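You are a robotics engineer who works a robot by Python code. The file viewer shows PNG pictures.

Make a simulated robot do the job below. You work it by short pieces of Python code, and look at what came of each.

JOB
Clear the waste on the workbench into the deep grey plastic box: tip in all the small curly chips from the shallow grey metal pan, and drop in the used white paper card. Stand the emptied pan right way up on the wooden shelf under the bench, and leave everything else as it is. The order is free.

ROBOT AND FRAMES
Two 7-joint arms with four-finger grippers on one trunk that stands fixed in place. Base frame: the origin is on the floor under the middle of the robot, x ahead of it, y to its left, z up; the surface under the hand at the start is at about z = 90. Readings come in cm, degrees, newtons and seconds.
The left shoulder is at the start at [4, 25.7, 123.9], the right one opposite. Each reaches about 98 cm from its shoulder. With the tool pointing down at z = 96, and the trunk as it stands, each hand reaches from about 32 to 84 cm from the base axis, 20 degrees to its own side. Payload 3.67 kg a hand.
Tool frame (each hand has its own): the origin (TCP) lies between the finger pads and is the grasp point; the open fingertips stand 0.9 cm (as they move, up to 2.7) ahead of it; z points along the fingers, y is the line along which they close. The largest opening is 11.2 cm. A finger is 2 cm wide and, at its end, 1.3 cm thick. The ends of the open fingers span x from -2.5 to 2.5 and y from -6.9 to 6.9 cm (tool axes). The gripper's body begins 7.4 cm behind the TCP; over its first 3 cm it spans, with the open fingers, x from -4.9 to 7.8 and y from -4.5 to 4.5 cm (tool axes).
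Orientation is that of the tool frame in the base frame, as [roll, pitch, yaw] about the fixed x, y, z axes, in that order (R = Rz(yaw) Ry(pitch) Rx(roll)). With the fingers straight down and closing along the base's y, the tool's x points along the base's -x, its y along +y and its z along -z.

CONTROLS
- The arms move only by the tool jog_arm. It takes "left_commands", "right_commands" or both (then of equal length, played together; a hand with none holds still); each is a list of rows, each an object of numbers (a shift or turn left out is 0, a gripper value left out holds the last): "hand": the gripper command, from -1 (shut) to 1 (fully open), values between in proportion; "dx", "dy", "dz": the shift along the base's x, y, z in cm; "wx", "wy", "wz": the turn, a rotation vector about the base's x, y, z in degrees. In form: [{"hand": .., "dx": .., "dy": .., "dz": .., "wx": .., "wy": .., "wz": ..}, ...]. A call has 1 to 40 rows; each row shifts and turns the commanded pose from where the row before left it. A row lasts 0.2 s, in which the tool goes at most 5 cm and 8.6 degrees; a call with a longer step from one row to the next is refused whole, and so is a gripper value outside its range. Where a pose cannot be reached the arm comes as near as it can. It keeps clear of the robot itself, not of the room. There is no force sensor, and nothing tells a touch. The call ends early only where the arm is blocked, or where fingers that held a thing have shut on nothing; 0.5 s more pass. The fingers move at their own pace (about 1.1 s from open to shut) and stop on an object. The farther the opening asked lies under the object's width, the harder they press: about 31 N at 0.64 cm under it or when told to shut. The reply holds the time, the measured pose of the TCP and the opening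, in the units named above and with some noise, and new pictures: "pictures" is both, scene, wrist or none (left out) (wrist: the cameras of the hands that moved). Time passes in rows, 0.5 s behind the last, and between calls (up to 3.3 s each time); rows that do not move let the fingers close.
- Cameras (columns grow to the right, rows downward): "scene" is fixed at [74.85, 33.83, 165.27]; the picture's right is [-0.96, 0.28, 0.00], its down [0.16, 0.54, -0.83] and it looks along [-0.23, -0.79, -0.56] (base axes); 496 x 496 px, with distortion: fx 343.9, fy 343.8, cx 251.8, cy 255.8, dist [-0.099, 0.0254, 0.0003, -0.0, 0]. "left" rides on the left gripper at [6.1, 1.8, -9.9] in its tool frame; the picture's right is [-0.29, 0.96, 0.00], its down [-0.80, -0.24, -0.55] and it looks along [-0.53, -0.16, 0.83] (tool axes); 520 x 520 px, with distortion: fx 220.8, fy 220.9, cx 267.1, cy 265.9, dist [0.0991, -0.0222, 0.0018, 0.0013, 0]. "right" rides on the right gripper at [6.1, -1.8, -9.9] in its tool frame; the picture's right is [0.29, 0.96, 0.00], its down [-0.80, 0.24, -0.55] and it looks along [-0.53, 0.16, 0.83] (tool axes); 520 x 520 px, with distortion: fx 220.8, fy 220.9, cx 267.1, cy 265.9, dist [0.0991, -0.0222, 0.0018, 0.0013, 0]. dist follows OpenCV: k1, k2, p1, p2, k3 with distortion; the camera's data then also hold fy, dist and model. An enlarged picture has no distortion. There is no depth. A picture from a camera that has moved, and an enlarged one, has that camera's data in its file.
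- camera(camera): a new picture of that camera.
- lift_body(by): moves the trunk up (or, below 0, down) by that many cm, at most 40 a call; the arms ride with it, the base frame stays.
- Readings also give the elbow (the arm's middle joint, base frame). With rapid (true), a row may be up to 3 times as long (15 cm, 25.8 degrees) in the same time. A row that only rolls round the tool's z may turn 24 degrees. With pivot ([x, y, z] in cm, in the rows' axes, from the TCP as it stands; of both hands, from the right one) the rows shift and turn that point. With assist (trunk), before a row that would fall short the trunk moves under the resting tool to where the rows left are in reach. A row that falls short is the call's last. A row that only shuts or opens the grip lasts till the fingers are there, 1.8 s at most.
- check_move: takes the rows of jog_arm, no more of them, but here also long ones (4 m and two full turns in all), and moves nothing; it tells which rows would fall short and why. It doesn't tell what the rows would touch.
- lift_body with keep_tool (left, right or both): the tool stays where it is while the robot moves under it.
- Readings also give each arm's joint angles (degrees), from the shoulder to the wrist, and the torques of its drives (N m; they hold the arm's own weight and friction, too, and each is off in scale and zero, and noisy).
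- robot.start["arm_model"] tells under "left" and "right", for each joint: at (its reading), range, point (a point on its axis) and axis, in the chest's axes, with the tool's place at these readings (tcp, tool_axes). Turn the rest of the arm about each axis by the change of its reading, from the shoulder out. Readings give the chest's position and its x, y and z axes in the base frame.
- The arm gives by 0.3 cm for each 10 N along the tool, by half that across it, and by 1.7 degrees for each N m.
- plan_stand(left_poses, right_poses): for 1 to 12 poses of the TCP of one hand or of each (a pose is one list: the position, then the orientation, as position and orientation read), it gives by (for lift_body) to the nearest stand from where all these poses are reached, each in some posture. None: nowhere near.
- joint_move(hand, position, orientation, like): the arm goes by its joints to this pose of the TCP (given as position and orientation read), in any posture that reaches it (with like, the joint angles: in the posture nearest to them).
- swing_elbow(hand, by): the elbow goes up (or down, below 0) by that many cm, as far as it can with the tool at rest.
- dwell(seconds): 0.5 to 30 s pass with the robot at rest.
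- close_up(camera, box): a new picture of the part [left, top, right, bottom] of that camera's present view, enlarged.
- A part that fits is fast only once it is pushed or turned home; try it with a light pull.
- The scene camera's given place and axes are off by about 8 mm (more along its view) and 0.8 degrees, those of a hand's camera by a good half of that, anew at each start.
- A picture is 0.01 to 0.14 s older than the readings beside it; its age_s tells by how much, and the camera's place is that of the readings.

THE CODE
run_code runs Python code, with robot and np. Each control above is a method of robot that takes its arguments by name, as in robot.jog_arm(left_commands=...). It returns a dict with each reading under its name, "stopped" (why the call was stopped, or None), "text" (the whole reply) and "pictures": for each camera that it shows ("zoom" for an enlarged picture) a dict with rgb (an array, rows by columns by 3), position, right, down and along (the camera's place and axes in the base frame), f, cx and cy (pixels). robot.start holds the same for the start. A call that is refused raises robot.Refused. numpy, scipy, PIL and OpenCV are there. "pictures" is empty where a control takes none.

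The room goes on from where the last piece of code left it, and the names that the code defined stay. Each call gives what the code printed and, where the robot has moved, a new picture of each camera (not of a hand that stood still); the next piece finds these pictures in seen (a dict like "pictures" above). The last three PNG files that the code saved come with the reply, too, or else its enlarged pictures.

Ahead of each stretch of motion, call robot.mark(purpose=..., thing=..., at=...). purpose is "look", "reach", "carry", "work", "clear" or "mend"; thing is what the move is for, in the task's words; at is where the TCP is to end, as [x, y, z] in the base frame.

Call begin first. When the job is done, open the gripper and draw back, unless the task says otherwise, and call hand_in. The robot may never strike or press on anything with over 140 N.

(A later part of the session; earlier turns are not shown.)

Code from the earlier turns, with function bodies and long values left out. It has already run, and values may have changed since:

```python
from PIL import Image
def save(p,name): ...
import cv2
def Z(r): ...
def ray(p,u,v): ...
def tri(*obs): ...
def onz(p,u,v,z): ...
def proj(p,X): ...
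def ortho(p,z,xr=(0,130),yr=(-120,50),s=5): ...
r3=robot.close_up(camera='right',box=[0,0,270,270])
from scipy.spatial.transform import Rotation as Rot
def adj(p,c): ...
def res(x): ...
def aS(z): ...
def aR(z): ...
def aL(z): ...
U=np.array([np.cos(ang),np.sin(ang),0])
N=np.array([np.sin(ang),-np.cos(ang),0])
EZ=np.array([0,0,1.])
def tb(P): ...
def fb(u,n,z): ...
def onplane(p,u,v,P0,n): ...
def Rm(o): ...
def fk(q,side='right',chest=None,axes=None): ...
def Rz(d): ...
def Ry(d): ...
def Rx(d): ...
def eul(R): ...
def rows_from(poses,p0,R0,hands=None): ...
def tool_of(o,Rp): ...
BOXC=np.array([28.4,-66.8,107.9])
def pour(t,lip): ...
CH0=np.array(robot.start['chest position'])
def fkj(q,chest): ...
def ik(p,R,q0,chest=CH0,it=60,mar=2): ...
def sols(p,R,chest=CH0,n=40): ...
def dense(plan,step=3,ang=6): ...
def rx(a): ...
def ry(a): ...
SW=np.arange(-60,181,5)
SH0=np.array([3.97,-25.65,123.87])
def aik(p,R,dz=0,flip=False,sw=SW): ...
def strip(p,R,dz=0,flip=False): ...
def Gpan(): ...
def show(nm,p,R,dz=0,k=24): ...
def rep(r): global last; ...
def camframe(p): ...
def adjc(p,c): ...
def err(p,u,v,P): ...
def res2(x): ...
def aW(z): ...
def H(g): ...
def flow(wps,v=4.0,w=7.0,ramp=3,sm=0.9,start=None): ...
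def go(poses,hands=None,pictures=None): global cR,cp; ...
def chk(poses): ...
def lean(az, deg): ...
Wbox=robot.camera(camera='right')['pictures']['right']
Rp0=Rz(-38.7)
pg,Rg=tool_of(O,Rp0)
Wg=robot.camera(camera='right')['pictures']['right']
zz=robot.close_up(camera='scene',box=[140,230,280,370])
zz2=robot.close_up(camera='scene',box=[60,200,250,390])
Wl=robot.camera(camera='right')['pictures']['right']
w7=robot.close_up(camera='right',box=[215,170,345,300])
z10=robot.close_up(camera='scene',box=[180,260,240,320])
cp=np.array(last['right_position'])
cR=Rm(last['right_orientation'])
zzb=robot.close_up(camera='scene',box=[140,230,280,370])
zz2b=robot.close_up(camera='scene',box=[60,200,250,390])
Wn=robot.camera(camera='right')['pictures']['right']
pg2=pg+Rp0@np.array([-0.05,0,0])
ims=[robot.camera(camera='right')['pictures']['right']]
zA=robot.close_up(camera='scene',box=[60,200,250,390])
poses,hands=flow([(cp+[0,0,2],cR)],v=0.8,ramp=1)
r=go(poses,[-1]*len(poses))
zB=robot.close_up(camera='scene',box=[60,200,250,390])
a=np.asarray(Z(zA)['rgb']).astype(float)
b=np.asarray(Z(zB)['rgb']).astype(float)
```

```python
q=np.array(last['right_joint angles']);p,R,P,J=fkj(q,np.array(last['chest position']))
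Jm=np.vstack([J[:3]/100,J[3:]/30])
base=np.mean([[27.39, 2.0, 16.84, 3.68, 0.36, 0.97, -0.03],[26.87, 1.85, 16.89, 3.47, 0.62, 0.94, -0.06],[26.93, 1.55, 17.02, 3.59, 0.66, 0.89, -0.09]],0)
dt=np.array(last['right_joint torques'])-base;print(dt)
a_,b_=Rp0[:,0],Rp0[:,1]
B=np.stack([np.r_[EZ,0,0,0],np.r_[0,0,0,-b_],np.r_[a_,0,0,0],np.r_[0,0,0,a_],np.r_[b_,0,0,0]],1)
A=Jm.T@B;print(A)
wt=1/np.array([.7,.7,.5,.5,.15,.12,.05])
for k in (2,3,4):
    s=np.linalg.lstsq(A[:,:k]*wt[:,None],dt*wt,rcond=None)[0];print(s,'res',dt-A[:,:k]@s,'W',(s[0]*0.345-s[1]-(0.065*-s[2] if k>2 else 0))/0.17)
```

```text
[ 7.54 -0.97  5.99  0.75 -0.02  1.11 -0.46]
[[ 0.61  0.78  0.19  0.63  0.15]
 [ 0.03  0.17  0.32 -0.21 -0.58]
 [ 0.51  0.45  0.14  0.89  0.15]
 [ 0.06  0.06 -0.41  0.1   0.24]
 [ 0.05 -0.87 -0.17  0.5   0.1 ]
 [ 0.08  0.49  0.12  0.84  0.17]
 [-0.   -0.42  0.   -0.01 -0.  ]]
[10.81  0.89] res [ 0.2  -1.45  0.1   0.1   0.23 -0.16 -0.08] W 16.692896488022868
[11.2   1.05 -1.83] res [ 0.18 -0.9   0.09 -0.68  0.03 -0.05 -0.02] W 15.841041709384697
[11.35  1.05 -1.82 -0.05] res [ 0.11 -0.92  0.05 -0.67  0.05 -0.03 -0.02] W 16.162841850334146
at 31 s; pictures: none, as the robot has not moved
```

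```python
def rv(ax,deg):ax=np.array(ax,float);return Rot.from_rotvec(np.radians(deg)*ax/np.linalg.norm(ax)).as_matrix()
def load(r):
    dt=np.array(r['right_joint torques'])-base
    return np.linalg.lstsq(A[:,:3]*wt[:,None],dt*wt,rcond=None)[0]
for k in range(3):
    R1=rv(b_,-1.25)@cR;R2=rv(b_,-2.5)@cR
    r=go([(cp,R1),(cp,R2)],[-1,-1]);print('  F,M,Fa',load(r))
    if r['stopped'] or r['right_finger_gap']>0.45:break
zC=robot.close_up(camera='scene',box=[60,200,250,390])
a=np.asarray(Z(zB)['rgb']).astype(float);b=np.asarray(Z(zC)['rgb']).astype(float)
Image.fromarray(np.hstack([a,b,np.clip(128+2*(b-a),0,255)]).astype(np.uint8)).save('d.png')
```

```text
stopped None t 31.8
  right_position [66.02, -37.15, 98.23]
  right_orientation [179.8, 24.7, -129.1]
  right_finger_gap 0.46
  right_joint angles [74.3, 65.0, -75.6, 87.9, 96.0, -68.2, -31.4]
  right_joint torques [35.96, 2.44, 24.86, 4.67, -0.6, 3.1, -0.69]
  right_elbow [21.45, -56.13, 119.41]
  chest position [0.77, -0.31, 123.31]
  left_position [35.23, -1.25, 140.61]
  rows 2 pos err [ 0.09  0.19 -0.47] rot err [ 1.4  2.3 -0.3]
  F,M,Fa [13.36  1.61  1.66]
at 32 s; pictures: scene, d.png
```

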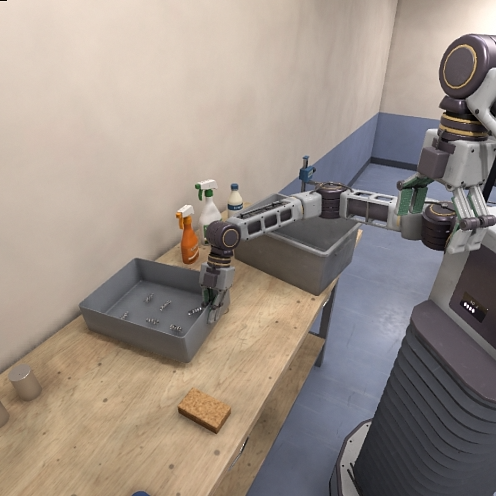

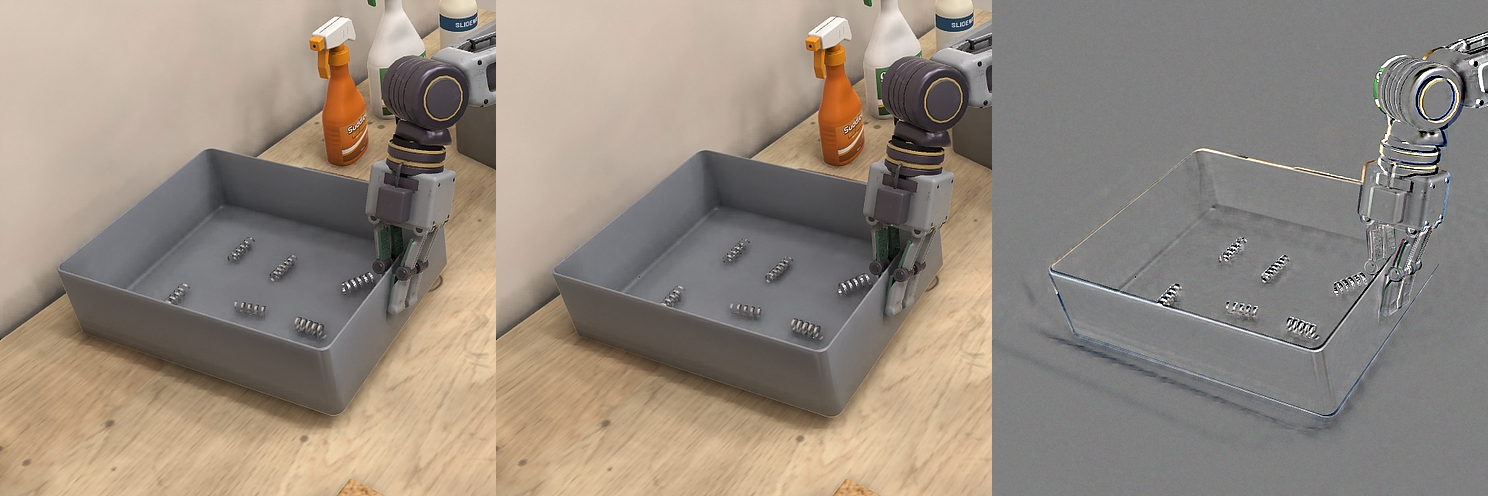

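```python
r=go([(cp,rv(b_,-d)@cR) for d in (1,2.2,3.5)],[-1]*3);print('  F,M,Fa',load(r))
zD=robot.close_up(camera='scene',box=[60,200,250,390])
a=np.asarray(Z(zC)['rgb']).astype(float);b=np.asarray(Z(zD)['rgb']).astype(float)
Image.fromarray(np.hstack([a,b,np.clip(128+2*(b-a),0,255)]).astype(np.uint8)).save('d.png')
Wd=robot.camera(camera='right')['pictures']['right'];save(Wd,'e.png')
```

```text
stopped None t 32.7
  right_position [66.12, -37.08, 98.39]
  right_orientation [-176.7, 24.7, -127.5]
  right_finger_gap 0.72
  right_joint angles [77.2, 66.1, -79.4, 90.2, 94.1, -65.5, -30.3]
  right_joint torques [37.36, 0.84, 25.05, 2.87, -1.19, 3.35, -0.61]
  right_elbow [20.66, -56.76, 119.99]
  chest position [0.73, -0.31, 123.21]
  left_position [35.26, -1.24, 140.61]
  rows 3 pos err [ 0.19  0.26 -0.31] rot err [ 1.7  2.5 -0.2]
  F,M,Fa [13.25  1.48  4.84]
at 33 s; pictures: scene, right, d.png, e.png
```

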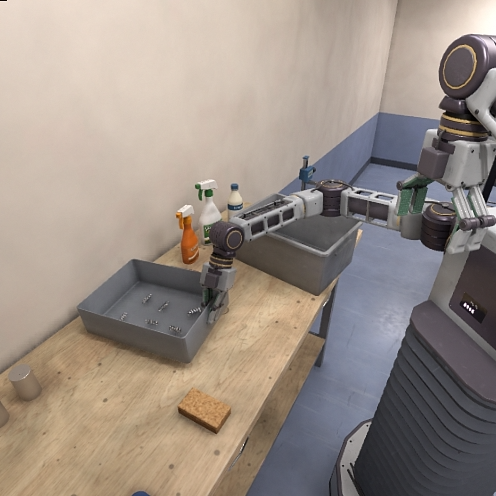

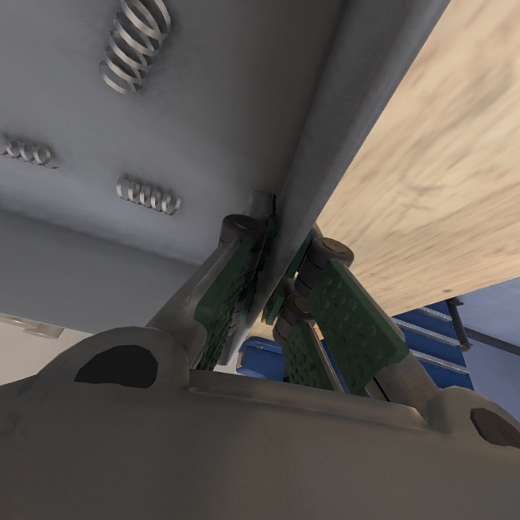

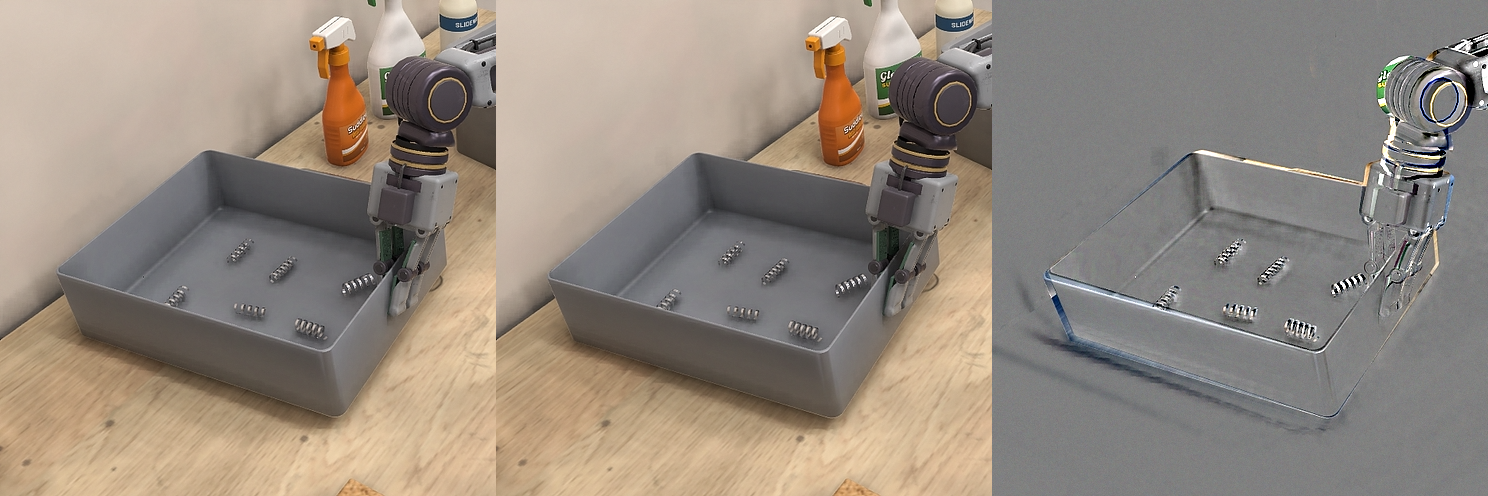

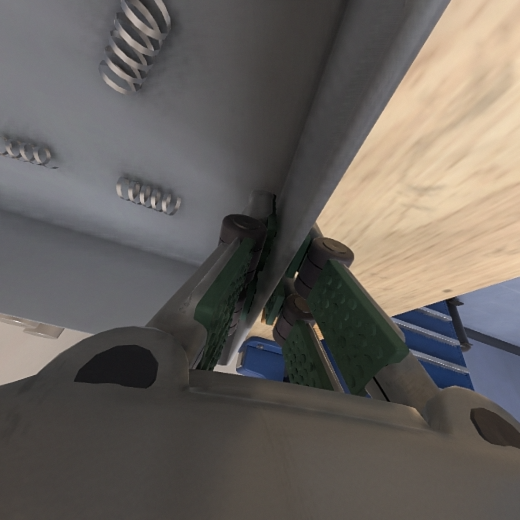

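```python
pe=pg2-12*a_
robot.mark(purpose='mend',thing='shallow grey metal pan',at=pe.round(1).tolist())
poses,hands=flow([(cp-0.6*a_,rv(b_,1.5)@Rg),(pe+a_*1.5+[0,0,1.5],rv(b_,1.5)@Rg),(pe,Rg)],v=1.8,w=2.2,ramp=2,sm=0.6)
r=go(poses,[-1]*len(poses))
zE=robot.close_up(camera='scene',box=[90,225,290,425])
```

```text
stopped None t 35.7
  right_position [56.46, -30.07, 96.77]
  right_orientation [179.8, 25.0, -128.2]
  right_finger_gap 0.32
  right_joint angles [72.9, 73.7, -79.2, 110.9, 90.5, -62.3, -16.8]
  right_joint torques [24.43, 1.74, 19.87, 4.86, 1.28, 1.74, 0.01]
  right_elbow [16.41, -58.42, 120.06]
  chest position [0.63, -0.33, 123.14]
  left_position [35.23, -1.25, 140.6]
  rows 13 pos err [-0.11 -0.24  0.07] rot err [0.1 0.1 0.6]
at 36 s; pictures: scene, right, 086_zoom.png
```

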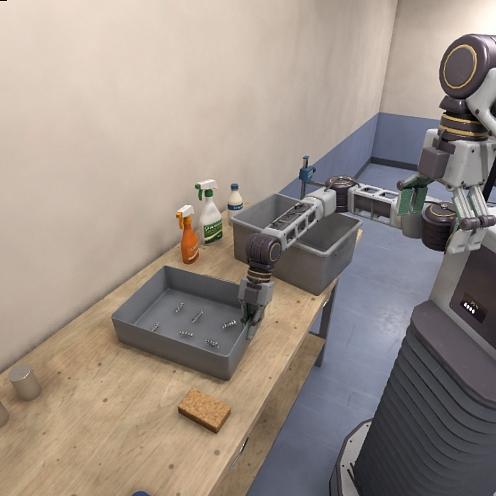

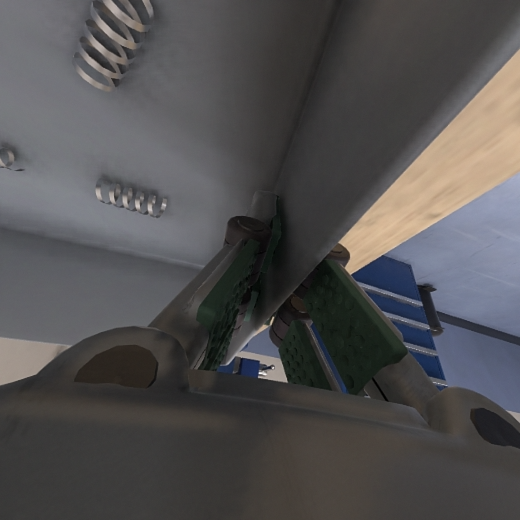

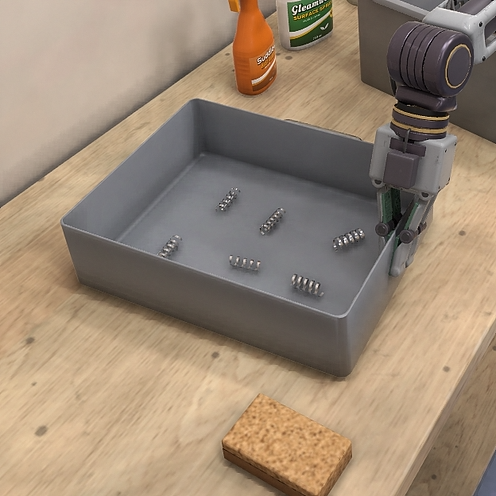

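```python
Bc,Ac,Dc=[onz(aS(zE),*q,100.2) for q in [(61,222),(345,317),(194,98)]];print(Ac,Bc,Dc)
print('az',np.degrees(np.arctan2(*(Bc-Ac)[1::-1])),np.degrees(np.arctan2(*(Dc-Bc)[1::-1])),np.linalg.norm(Bc-Ac),np.linalg.norm(Dc-Bc))
TH=30;gp=np.array([0,0,-4.0]);LIP=np.array([26.45,0,0]);EDGE=np.array([26.5,0,-10.1])
PSI0=-128.5;Rq0=Rz(PSI0);O2=(Ac+Bc)/2+np.array([0.05,0,0])
pg,Rg=tool_of(O2,Rq0);print(pg)
def by_edge(e,psi,t):
    Rp=Rz(psi)@Ry(t);return tool_of(np.array(e)-Rp@EDGE,Rp)
e0=O2+Rq0@EDGE
PSI_B=-144.3;aB=Rz(PSI_B)[:,0];bB=Rz(PSI_B)[:,1]
print(' '*10+''.join('|' if s%90==0 else ' ' for s in SW))
for t in (0,25,50):show('pick%d'%t,*by_edge(e0,PSI0,t))
show('up',*by_edge(e0+[-8,0,21],-135,58))
for t,off in [(60,[-2,8]),(75,[-2,6]),(90,[-2,5]),(110,[-3,3]),(125,[-4,2]),(135,[-4,2])]:show(t,*pour(t,BOXC+aB*off[0]+[0,0,off[1]]),k=20)
show('back',*by_edge(fb(12,50,108),-140,65))
show('pass',*by_edge(fb(40,27,90),-135,60))
show('pass',*by_edge(fb(40,27,64),-135,55))
show('pass',*by_edge(fb(40,27,30),-135,55),dz=-34)
show('in',*by_edge(fb(25,50,29),-135,52),dz=-34)
show('in',*by_edge(fb(-3,75,26),-135,50),dz=-34)
show('set',*by_edge(fb(-3,75,24.3),-135,25),dz=-34)
show('set',*by_edge(fb(-3,75,24.3),-135,0),dz=-34)
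```

```text
[ 64.81 -19.16 100.2 ] [ 92.71 -41.03 100.2 ] [ 76.45 -61.67 100.2 ]
az -38.09186710679254 -128.2307109378852 35.450062059184035 26.275410558162545
[ 78.81 -30.09  96.2 ]
                      |                 |                 |
    pick0 .....+++###############################++........ [ 70. -23. 115.] [ 64.  28. -56.  65.  33. -86.  66.]
   pick25 .....++###############################+++........ [ 62. -34. 124.] [ 58.  46. -44.  88.  47. -76.  73.]
   pick50 ..+++###################################.++...... [ 52. -46. 127.] [ 36.  62. -18. 102.  64. -58.  74.]
       up .........+++++########################+.......... [ 41. -48. 147.] [ 53.  77. -14. 108.  79. -69.  87.]
       60 ............+++##################+++............. [ 24. -57. 146.] [-16.  67.  71. 121.  83. -83.  81.]
       75 .........++###################+++................ [ 17. -61. 143.] [-36.  57.  91. 121.  96. -68.  78.]
       90 ......++#################++++.................... [ 11. -65. 139.] [-43.  47.  97. 120. 111. -57.  71.]
      110 ...++##################++........................ [  5. -70. 131.] [-42.  34.  95. 118. 132. -47.  56.]
      125 .++##################+........................... [  3. -72. 123.] [-40.  25.  90. 115. 150. -44.  42.]
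      135 ++#################++....+.................++++.. [  1. -73. 118.] [-39.  21.  88. 112. 162. -45.  35.]
     back ..................++++++++++++++++++++++++....... [ 28. -26. 143.] [ 57.  59. -16. 143.  54. -93. 126.]
     pass .............+++##############+++......+++####+++ [ 33.  11. 126.] [ 65.   5. -70. 113.   6. -99. 141.]
     pass ........+++################++.....+++##+++....... [ 36.  13. 100.] [ 51.   7. -88.  96.  -8. -80. 154.]
     pass ........+++################++.....+++##+++....... [36. 13. 66.] [ 51.   7. -88.  96.  -8. -80. 154.]
       in .......++#####################++....+++.......... [ 43. -12.  65.] [ 35.  41. -64. 112.  -3. -59. 136.]
       in ....++++##########################+...+++++++++.. [ 41. -49.  63.] [-14.  48.   3. 103.  48. -31.  67.]
      set .....+++##############################+.......... [ 53. -38.  58.] [ 18.  45. -33.  87.  25. -50.  82.]
      set ++++++#################################++........ [ 62. -29.  50.] [ 40.  25. -55.  51.  18. -59.  78.]
at 36 s; pictures: none, as the robot has not moved
```

```python
PSI0=-128.3;Rq0=Rz(PSI0);O2=np.array([78.9,-30.15,100.2]);pg,Rg=tool_of(O2,Rq0);e0=O2+Rq0@EDGE
pre=pg-Rg[:,2]*11.5
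poses,hands=flow([(cp+[0.5,0.6,10],cR,4),(pre,Rg,4.5),(pg,Rg,4.5)],v=3.2,w=8,ramp=2,sm=0.6)
for p,R in poses:
    tips=np.array([p+R@[x,y,2.7] for x in(-2.5,2.5) for y in(-3.6,3.6)]);print(p.round(1),eul(R).round(0),round(tips[:,2].min(),1))
chk(poses)
```

```text
[ 56.6 -29.8  97.8] [ 180.   25. -129.] 94.3
[ 56.7 -29.6  99.9] [-180.   25. -129.] 96.4
[ 56.9 -29.5 103. ] [-180.   25. -129.] 99.5
[ 57.3 -29.3 105.7] [-180.   25. -130.] 102.2
[ 58.4 -29.  106.6] [-180.   25. -136.] 103.1
[ 59.9 -28.8 106.6] [-179.   26. -143.] 103.1
[ 61.5 -28.6 106.6] [-179.   26. -151.] 103.0
[ 63.  -28.3 106.5] [-179.   27. -159.] 102.9
[ 64.5 -28.1 106.5] [-179.   27. -167.] 102.9
[ 66.1 -27.9 106.4] [-179.   28. -175.] 102.8
[ 67.6 -27.6 106.4] [-179.   28.  177.] 102.8
[ 69.2 -27.4 106.3] [-179.   29.  169.] 102.7
[ 70.7 -27.1 106.3] [-179.   29.  161.] 102.7
[ 72.2 -26.9 106.2] [-180.   29.  153.] 102.6
[ 73.8 -26.8 105.9] [-180.   30.  146.] 102.3
[ 75.1 -27.2 104.4] [-180.   30.  142.] 100.8
[ 76.4 -28.2 101.7] [-180.   30.  142.] 98.1
[ 77.6 -29.2  99. ] [180.  30. 142.] 95.4
[ 78.5 -29.8  97.1] [180.  30. 142.] 93.5
[ 78.9 -30.2  96.2] [180.  30. 142.] 92.6
20 every row is in reach
at 36 s; pictures: scene
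```

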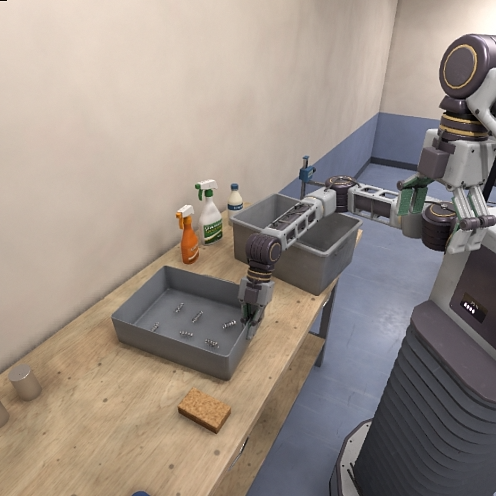

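```python
robot.mark(purpose='reach',thing='shallow grey metal pan',at=pg.round(1).tolist())
r=go([(cp,cR)]+poses+[poses[-1]],[H(4)]+hands+[-1])
Wg2=robot.camera(camera='right')['pictures']['right'];rg2=r
zF=robot.close_up(camera='scene',box=[90,225,290,425])
```

```text
stopped None t 41.6
  right_position [78.9, -30.0, 96.09]
  right_orientation [180.0, 29.8, 141.9]
  right_finger_gap 0.32
  right_joint angles [80.1, 33.8, -84.4, 67.7, 53.4, -78.2, 75.7]
  right_joint torques [35.99, 0.78, 14.56, 2.49, -1.53, -0.32, -0.04]
  right_elbow [34.67, -42.56, 118.52]
  chest position [0.7, -0.09, 123.25]
  left_position [35.25, -1.05, 140.68]
  rows 22 pos err [ 0.    0.15 -0.11] rot err [0.1 0.2 0.2]
at 42 s; pictures: scene, right, 092_zoom.png
```

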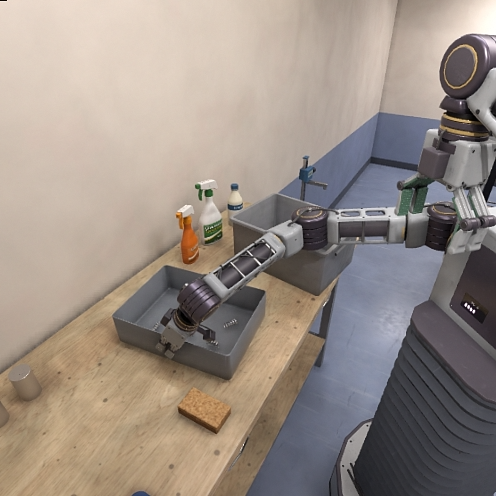

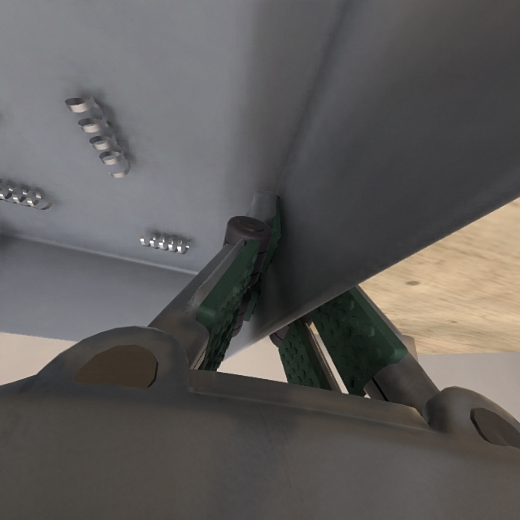

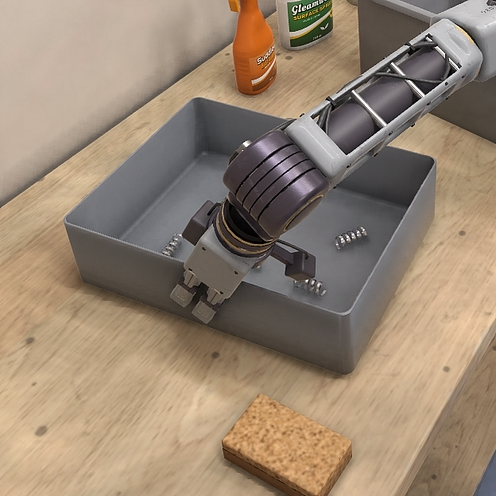

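```python
print([onz(aS(zF),*q,100.2) for q in [(65,218),(349,314),(196,97),(436,159)]])
robot.mark(purpose='carry',thing='shallow grey metal pan',at=pour(65,BOXC+aB*-2+[0,0,7])[0].round(1).tolist())
wp=[by_edge(e0+[0,0,max(0,t-42)*0.3],PSI0,t) for t in np.linspace(0,56,15)[1:]]
poses,hands=flow(wp,v=3,w=4.5,ramp=2,sm=0.3)
r=go(poses,[-1]*len(poses))
zG=robot.close_up(camera='scene',box=[90,165,330,405])
```

```text
[array([ 92.31, -41.58, 100.2 ]), array([ 64.34, -19.42, 100.2 ]), array([ 76.17, -61.84, 100.2 ]), array([ 48.4 , -40.14, 100.2 ])]
stopped None t 45.9
  right_position [68.52, -43.19, 119.67]
  right_orientation [120.1, 16.1, 116.3]
  right_finger_gap 0.32
  right_joint angles [71.2, 82.1, -59.8, 104.5, 83.8, -40.7, 78.6]
  right_joint torques [30.06, 3.87, 27.33, 1.43, -1.07, 4.47, -0.33]
  right_elbow [11.78, -60.06, 122.44]
  chest position [0.62, -0.2, 123.38]
  left_position [35.26, -1.26, 140.64]
  rows 15 pos err [-0.01  0.1  -0.01] rot err [ 0.2 -0.1  0.2]
at 46 s; pictures: scene, right, 095_zoom.png
```

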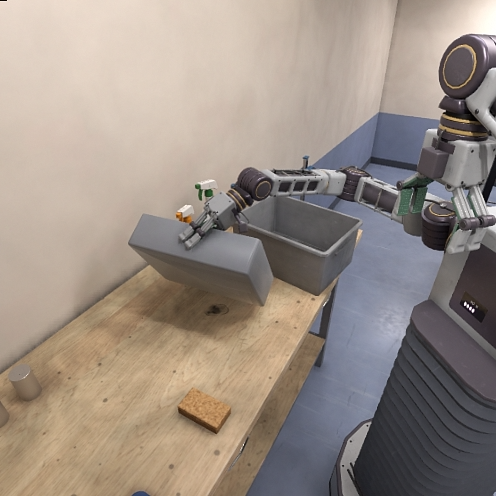

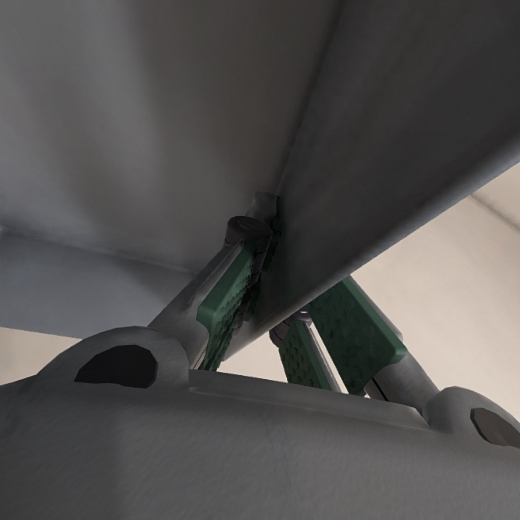

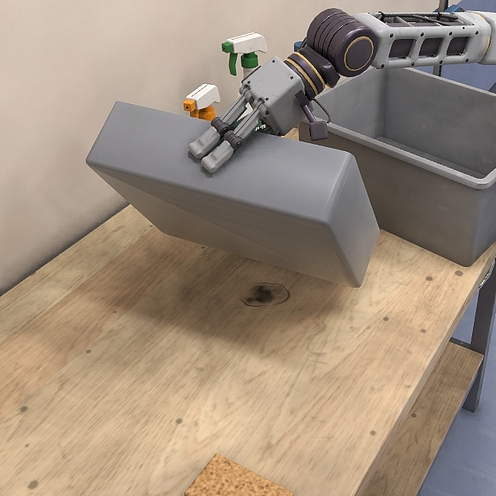

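```python
Wh=seen['right'];rh=last
def tp(r):return np.array(r['right_position']),Rm(r['right_orientation'])
def pan_of(r,d=np.zeros(6)):
    p,R=tp(r);Rp=R@Gpan().T;Rp2=Rp@Rot.from_rotvec(np.radians(d[3:])).as_matrix();return p+Rp@d[:3]-Rp2@gp,Rp2
def outline(z,x0=-0.13,x1=26.58,hy=17.75,rad=1.2):
    pts=[]
    for (cx,cy,a0) in [(x1-rad,hy-rad,0),(x0+rad,hy-rad,90),(x0+rad,-hy+rad,180),(x1-rad,-hy+rad,270)]:
        pts+=[(cx+rad*np.cos(a),cy+rad*np.sin(a),z) for a in np.radians(np.linspace(a0,a0+90,6))]
    pts=np.array(pts+[pts[0]]);return np.vstack([np.linspace(a,b,max(2,int(np.linalg.norm(b-a)*2.5))) for a,b in zip(pts,pts[1:])])
def overlay(p,o,Rp,sc=1.5):
    im=cv2.resize(np.asarray(p['rgb']).astype(np.uint8),None,fx=sc,fy=sc,interpolation=cv2.INTER_CUBIC)
    for z,c in((0,(255,0,0)),(-10.1,(0,255,0))):
        for X in outline(z):
            X=o+Rp@X;v=X-p['position']
            if v@p['along']>0.5*np.linalg.norm(v):
                u=(proj(p,X)+0.5)*sc-0.5;cv2.circle(im,(int(round(u[0])),int(round(u[1]))),1,c,-1)
    return im
Image.fromarray(np.hstack([overlay(aS(zF),*pan_of(rg2)),overlay(aS(zG),*pan_of(rh))])).save('d.png')
Image.fromarray(np.hstack([overlay(Wg2,*pan_of(rg2)),overlay(Wh,*pan_of(rh))])).save('e.png')
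lG=robot.close_up(camera='left',box=[0,140,260,400])
Image.fromarray(overlay(aL(lG),*pan_of(rh))).save('f.png')
```

```text
at 46 s; pictures: d.png, e.png, f.png
```

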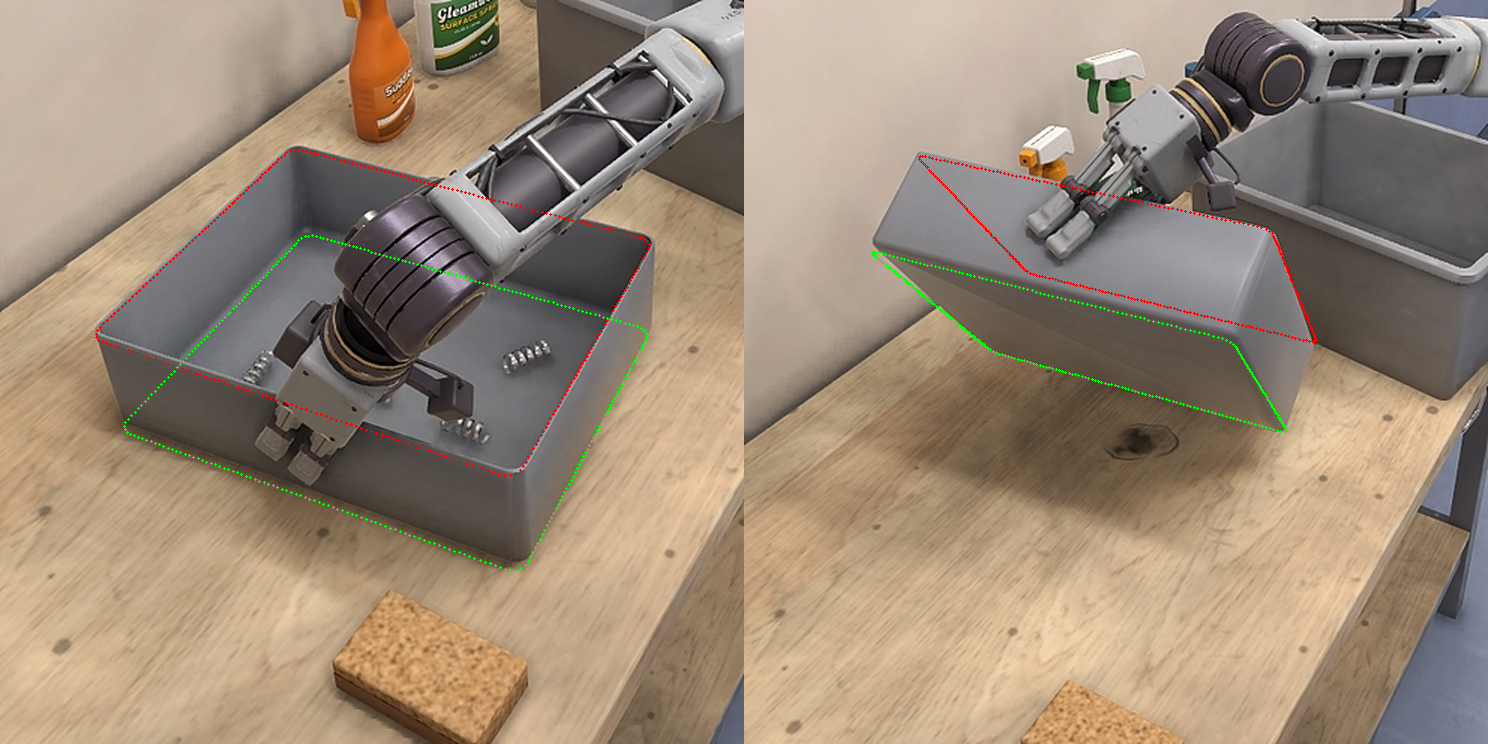

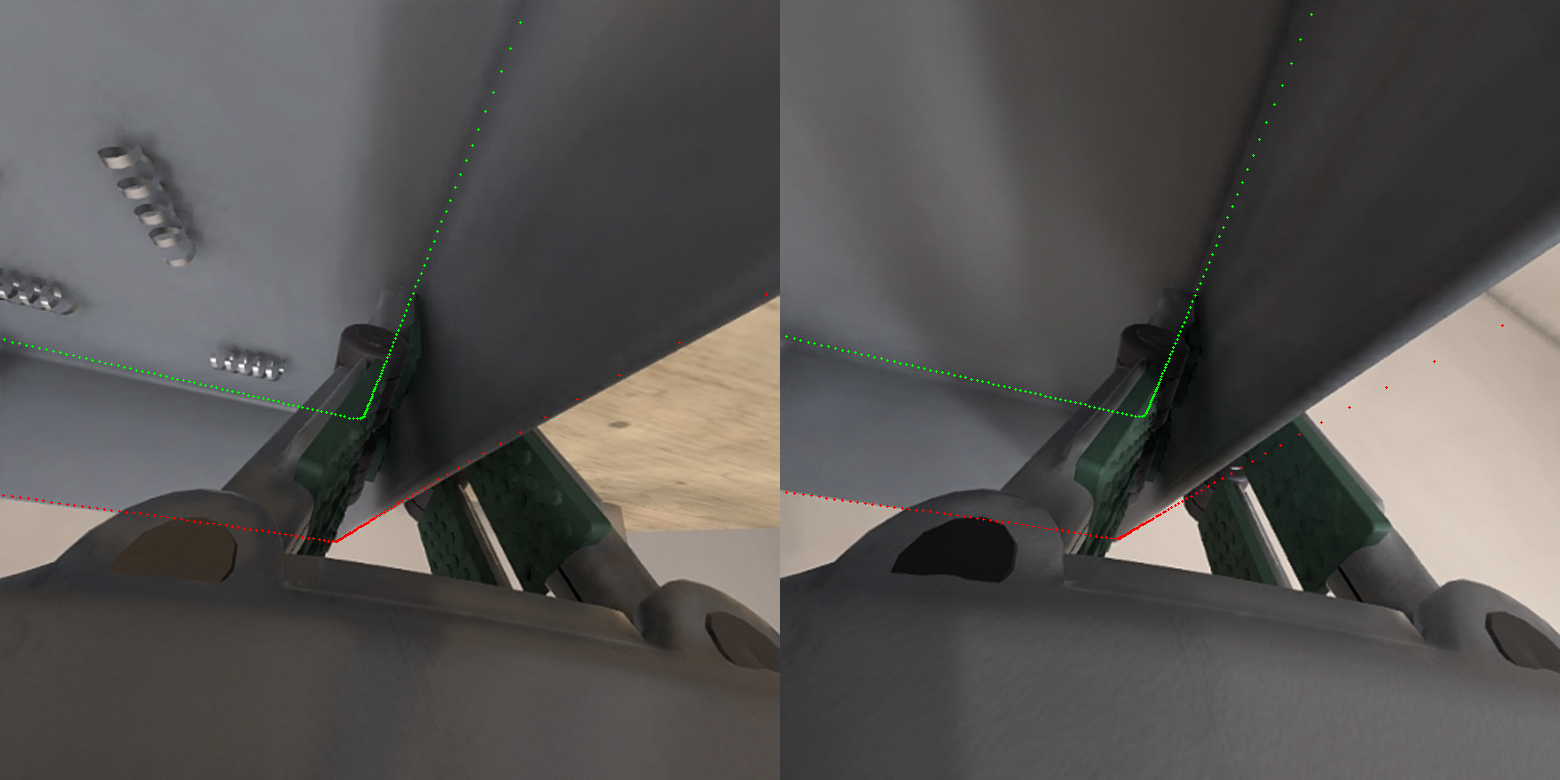

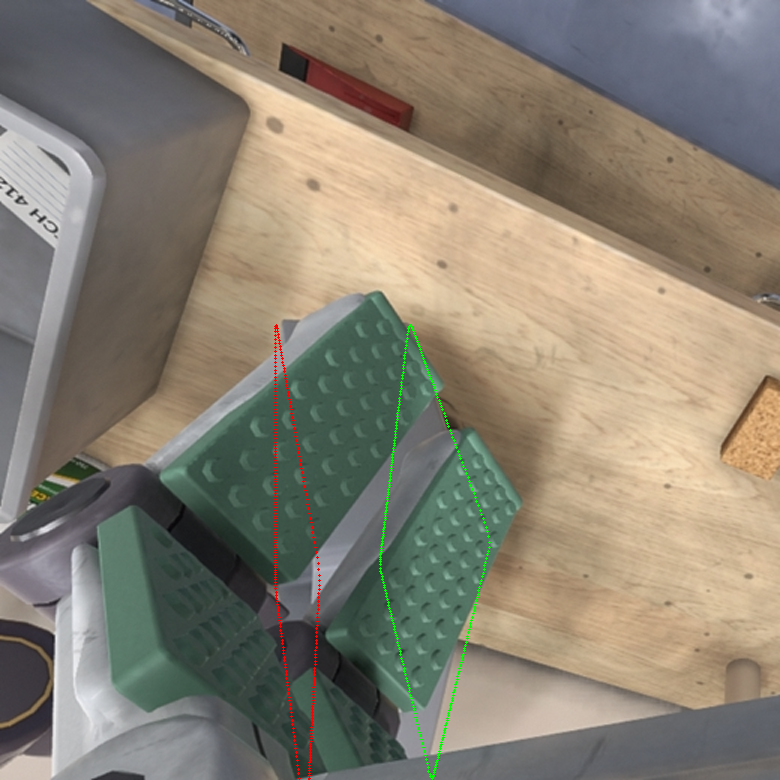

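```python
def sd_box(P,c,h,R=np.eye(3)):
    q=np.abs((P-np.array(c))@R)-np.array(h);return np.linalg.norm(np.maximum(q,0),axis=1)+np.minimum(q.max(1),0)
def sd_cap(P,a,b,r):
    a=np.array(a,float);d=np.array(b,float)-a;t=np.clip((P-a)@d/(d@d),0,1);return np.linalg.norm(P-a-t[:,None]*d,axis=1)-r
RB=np.stack([U,N,EZ],1);RBox=Rz(PSI_B);DRAWZ=73;DRAWN=52.5
def obst(P,dz=0):
    bc=BOXC-[0,0,8.9]
    return {'box':np.min([sd_box(P,bc+s*14*aB,[.7,19.8,8.9],RBox) for s in(1,-1)]+[sd_box(P,bc+s*19.3*bB,[14.6,.7,8.9],RBox) for s in(1,-1)],0),
     'orange':sd_cap(P,[66.6,-76.9,90],[66.6,-76.9,111],5),'white':sd_cap(P,[56.4,-88.8,90],[56.4,-88.8,114],6),
     'gauge':np.minimum(sd_cap(P,[16,-89.5,90],[16,-89.5,122],4.5),sd_cap(P,[16,-89.5,113],fb(-51,64,113.5),3)),
     'top':sd_box(P,fb(10,81.4,88.3),[76,32.6,1.8],RB),'drawer':sd_box(P,fb(10,DRAWN+28,(86.5+DRAWZ)/2),[68,28,(86.5-DRAWZ)/2],RB),
     'dhandle':np.minimum(sd_cap(P,fb(34,50.3,80),fb(50,50.3,80),.8),sd_cap(P,fb(-30,50.3,80),fb(-12,50.3,80),.8)),
     'shelf':sd_box(P,fb(10,81,22.3),[66,26,2],RB),'red':sd_box(P,fb(-32,80,27),[11,8.5,4],RB),
     'vise':np.minimum(sd_cap(P,fb(63,42,95),fb(80,42,95),1.5),sd_box(P,fb(70,58,97),[9,12,8],RB)),'cork':sd_box(P,fb(42.6,59.8,91.7),[3.2,5.5,1.7],RB),
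     'column':sd_box(P,[0,0,(108+dz)/2-4],[14.3,9.3,(108+dz)/2+1])-7+0*P[:,0],'base':sd_cap(P*[1,1,0],[0,0,0],[0,0,1],30)+np.maximum(P[:,2]-25,0),
     'lhand':sd_box(P,[33.5,-1.2,153.5+dz],[7.5,8,14])}
PANP=np.vstack([outline(z)[::3] for z in (0,-3.3,-6.6,-10)]+[np.linspace([30.2,-6.5,-3],[30.2,6.5,-3],8)]+[np.array([(x,y,-10) for x in np.linspace(3,24,6) for y in np.linspace(-15,15,7)])])
def bodypts(p,R,sw,dz=0,pan=True):
    Q,mar,E,W=aik(p,R,dz,sw=np.array([sw]));S=SH0+[0,0,dz];E=E[0]
    parts={'upper':(np.linspace(S,E,12)[4:],6),'fore':(np.linspace(E,W,14),5),'wrist':(W[None],6.5),'hand':(np.linspace(W,p-11*R[:,2],5),5.2),'cam':((p+R@[7,-1.8,-11.5])[None],2.5),'fing':(np.array([p+R@[x,0,z] for x in(-1.5,1.5) for z in(-6,-3,1)]),2.2)}
    if pan:Rp=R@Gpan().T;parts['pan']=(p+(PANP-gp)@Rp.T,0)
    return parts,mar[0]
def clear(poses,sws,dz=0,pan=True,lim=7):
    best={};sws=np.broadcast_to(sws,len(poses));dzs=np.broadcast_to(dz,len(poses));mm=[]
    for i,((p,R),sw,dz) in enumerate(zip(poses,sws,dzs)):
        parts,m=bodypts(np.array(p,float),R,sw,dz,pan);mm.append(m)
        for n,(P,rad) in parts.items():
            for o,d in obst(P,dz).items():
                d=d.min()-rad
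                if d<best.get((n,o),(99,))[0]:best[(n,o)]=(round(float(d),1),i)
    print('  joint margin',round(min(mm)),'at',int(np.argmin(mm)),{f'{k[0]}-{k[1]}':v for k,v in best.items() if v[0]<lim})
def swivel(r):
    p,R=tp(r);S=SH0+np.array(r['chest position'])-CH0;W=p-22.15*R[:,2];w=(W-S)/np.linalg.norm(W-S);out=np.cross(w,EZ);out/=np.linalg.norm(out);dn=np.cross(w,out);e=np.array(r['right_elbow'])-S
    return round(float(np.degrees(np.arctan2(e@out,e@dn))))
print('swivel',swivel(last),tb(e0))
LX=-4
def lipat(t):return BOXC+aB*LX+[0,0,np.interp(t,[70,90,105,135],[3.8,3,2.2,2.2])+max(0,10.1*np.cos(np.radians(t)))]
eb=tb(e0)
wp=[by_edge(fb(eb[0]-1,eb[1]-5,106),-132,58),by_edge(fb(eb[0]-7,eb[1]-9,114),-138,61),by_edge(fb(-8,68.8,113.5),-143,66),pour(74,lipat(74))]
poses,hands=flow(wp,v=3,w=4.5,ramp=3,sm=1.0)
pp=[pour(t,lipat(t)) for t in range(78,135,6)]
for sw in (60,90):clear(poses,sw)
for sw in (0,20,40,60):clear(pp,sw)
chk(poses+pp)
```

```text
swivel 82 [ 8.15 80.2  90.1 ]
  joint margin 22 at 15 {'upper-box': (0.4, 0), 'fore-box': (1.4, 0), 'pan-box': (3.5, 18), 'pan-orange': (4.7, 0), 'pan-top': (4.8, 0)}
  joint margin 11 at 18 {'pan-box': (3.5, 18), 'pan-orange': (4.7, 0), 'pan-top': (4.8, 0)}
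  joint margin 17 at 0 {'upper-box': (-6.2, 0), 'upper-top': (5.4, 2), 'fore-box': (-5.5, 0), 'fore-gauge': (5.2, 9), 'fore-top': (6.4, 2), 'wrist-gauge': (3.7, 9), 'hand-gauge': (4.7, 9), 'pan-box': (2.6, 8)}
  joint margin 21 at 2 {'upper-box': (-2.7, 0), 'fore-box': (-2.7, 0), 'fore-gauge': (5.2, 9), 'wrist-gauge': (3.7, 9), 'hand-gauge': (4.7, 9), 'pan-box': (2.6, 8)}
  joint margin 5 at 9 {'upper-box': (4.8, 0), 'fore-box': (4.9, 0), 'fore-gauge': (5.2, 9), 'wrist-gauge': (3.7, 9), 'hand-gauge': (4.7, 9), 'pan-box': (2.6, 8)}
  joint margin -15 at 8 {'fore-gauge': (5.2, 9), 'wrist-gauge': (3.7, 9), 'hand-gauge': (4.7, 9), 'pan-box': (2.6, 8)}
29 every row is in reach
at 46 s; pictures: scene
```

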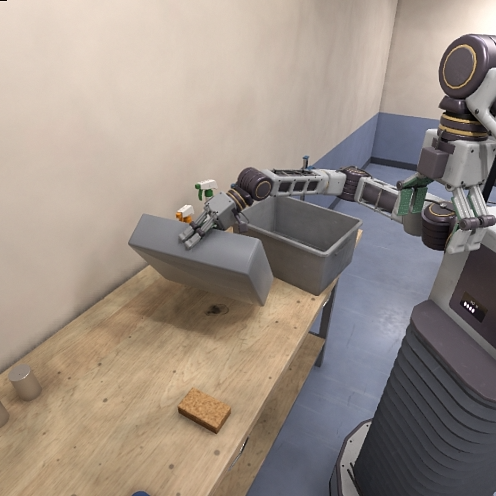

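```python
robot.mark(purpose='carry',thing='shallow grey metal pan',at=poses[-1][0].round(1).tolist())
r=go(poses,[-1]*len(poses));print('swivel',swivel(r))
zH=robot.close_up(camera='scene',box=[195,95,405,305]);lH=robot.close_up(camera='left',box=[0,100,260,360])
Image.fromarray(np.hstack([overlay(aS(zH),*pan_of(r)),overlay(aL(lH),*pan_of(r))])).save('d.png')
```

```text
stopped None t 50.1
  right_position [40.82, -58.11, 138.58]
  right_orientation [104.4, 8.5, 97.0]
  right_finger_gap 0.32
  right_joint angles [100.9, 125.0, -62.9, 121.8, 111.4, -48.0, 75.7]
  right_joint torques [4.35, -5.19, 21.43, -4.36, 0.25, 5.66, -0.06]
  right_elbow [-13.38, -56.18, 121.57]
  chest position [0.46, -0.39, 123.21]
  left_position [35.21, -1.28, 140.65]
  rows 19 pos err [ 0.13 -0.14 -0.07] rot err [-0.6  0.4  0.3]
swivel 68
Traceback (most recent call last):
  File "code48", line 5, in <module>
    Image.fromarray(np.hstack([overlay(aS(zH),*pan_of(r)),overlay(aL(lH),*pan_of(r))])).save('d.png')
                    ~~~~~~~~~^^^^^^^^^^^^^^^^^^^^^^^^^^^^^^^^^^^^^^^^^^^^^^^^^^^^^^^^^
ValueError: all the input array dimensions except for the concatenation axis must match exactly, but along dimension 0, the array at index 0 has size 744 and the array at index 1 has size 780
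at 50 s; pictures: scene, right, 101_zoom.png, 102_zoom.png
```

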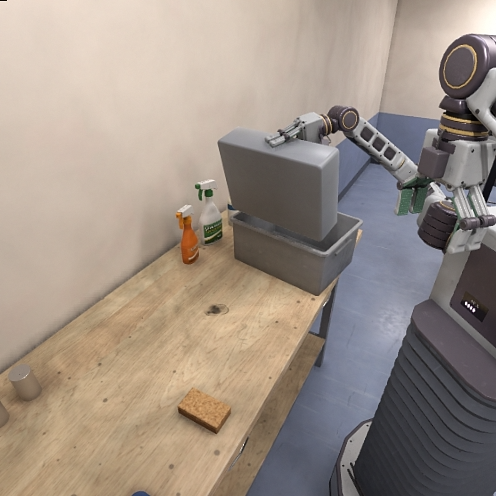

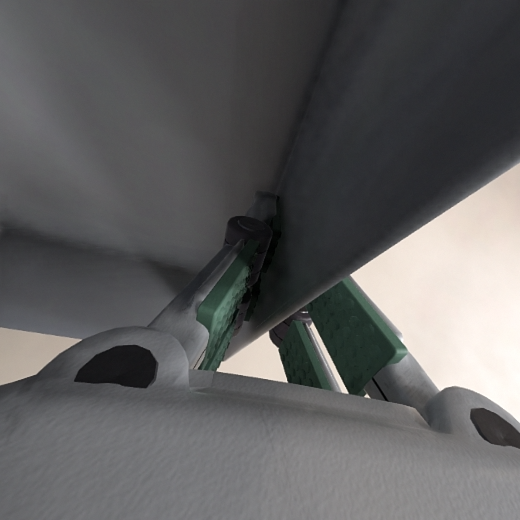

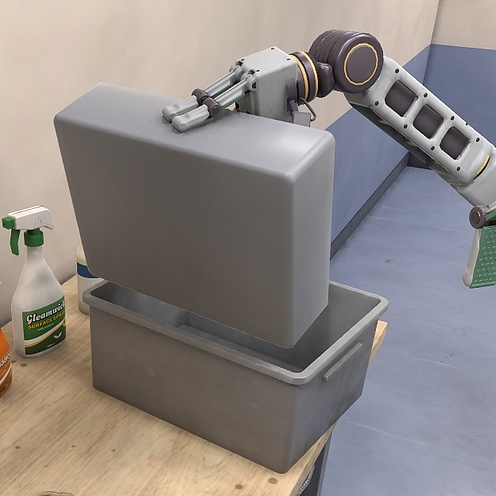

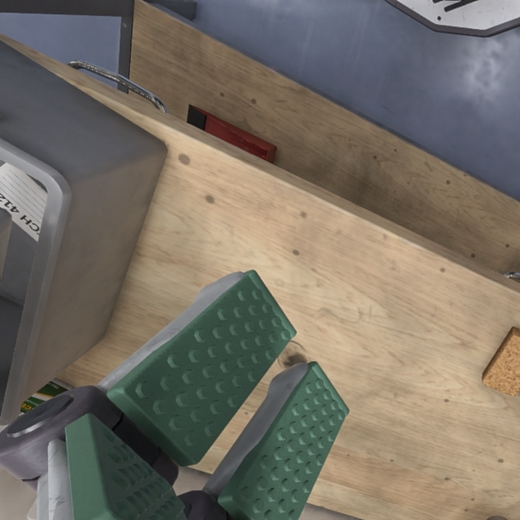

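```python
im=overlay(aS(zH),*pan_of(last),sc=2)
def dots(im,p,P,c,sc):
    for X in P:
        u=(proj(p,X)+0.5)*sc-0.5;cv2.circle(im,(int(round(u[0])),int(round(u[1]))),1,c,-1)
boxin=BOXC+outline(0,-13.4,13.4,18.7,1.5)@RBox.T
dots(im,aS(zH),boxin,(0,0,255),2)
Image.fromarray(im).save('d.png')
im=cv2.resize(np.asarray(Z(r3)['rgb']).astype(np.uint8),None,fx=1.5,fy=1.5);dots(im,aW(r3),boxin,(0,0,255),1.5)
im2=cv2.resize(np.asarray(Wbox['rgb']).astype(np.uint8),None,fx=1.5,fy=1.5);pb=aW(Wbox);dots(im2,pb,[X for X in boxin if (X-pb['position'])@pb['along']>0.55*np.linalg.norm(X-pb['position'])],(0,0,255),1.5)
Image.fromarray(np.hstack([im,im2])).save('e.png')
```

```text
at 50 s; pictures: d.png, e.png
```

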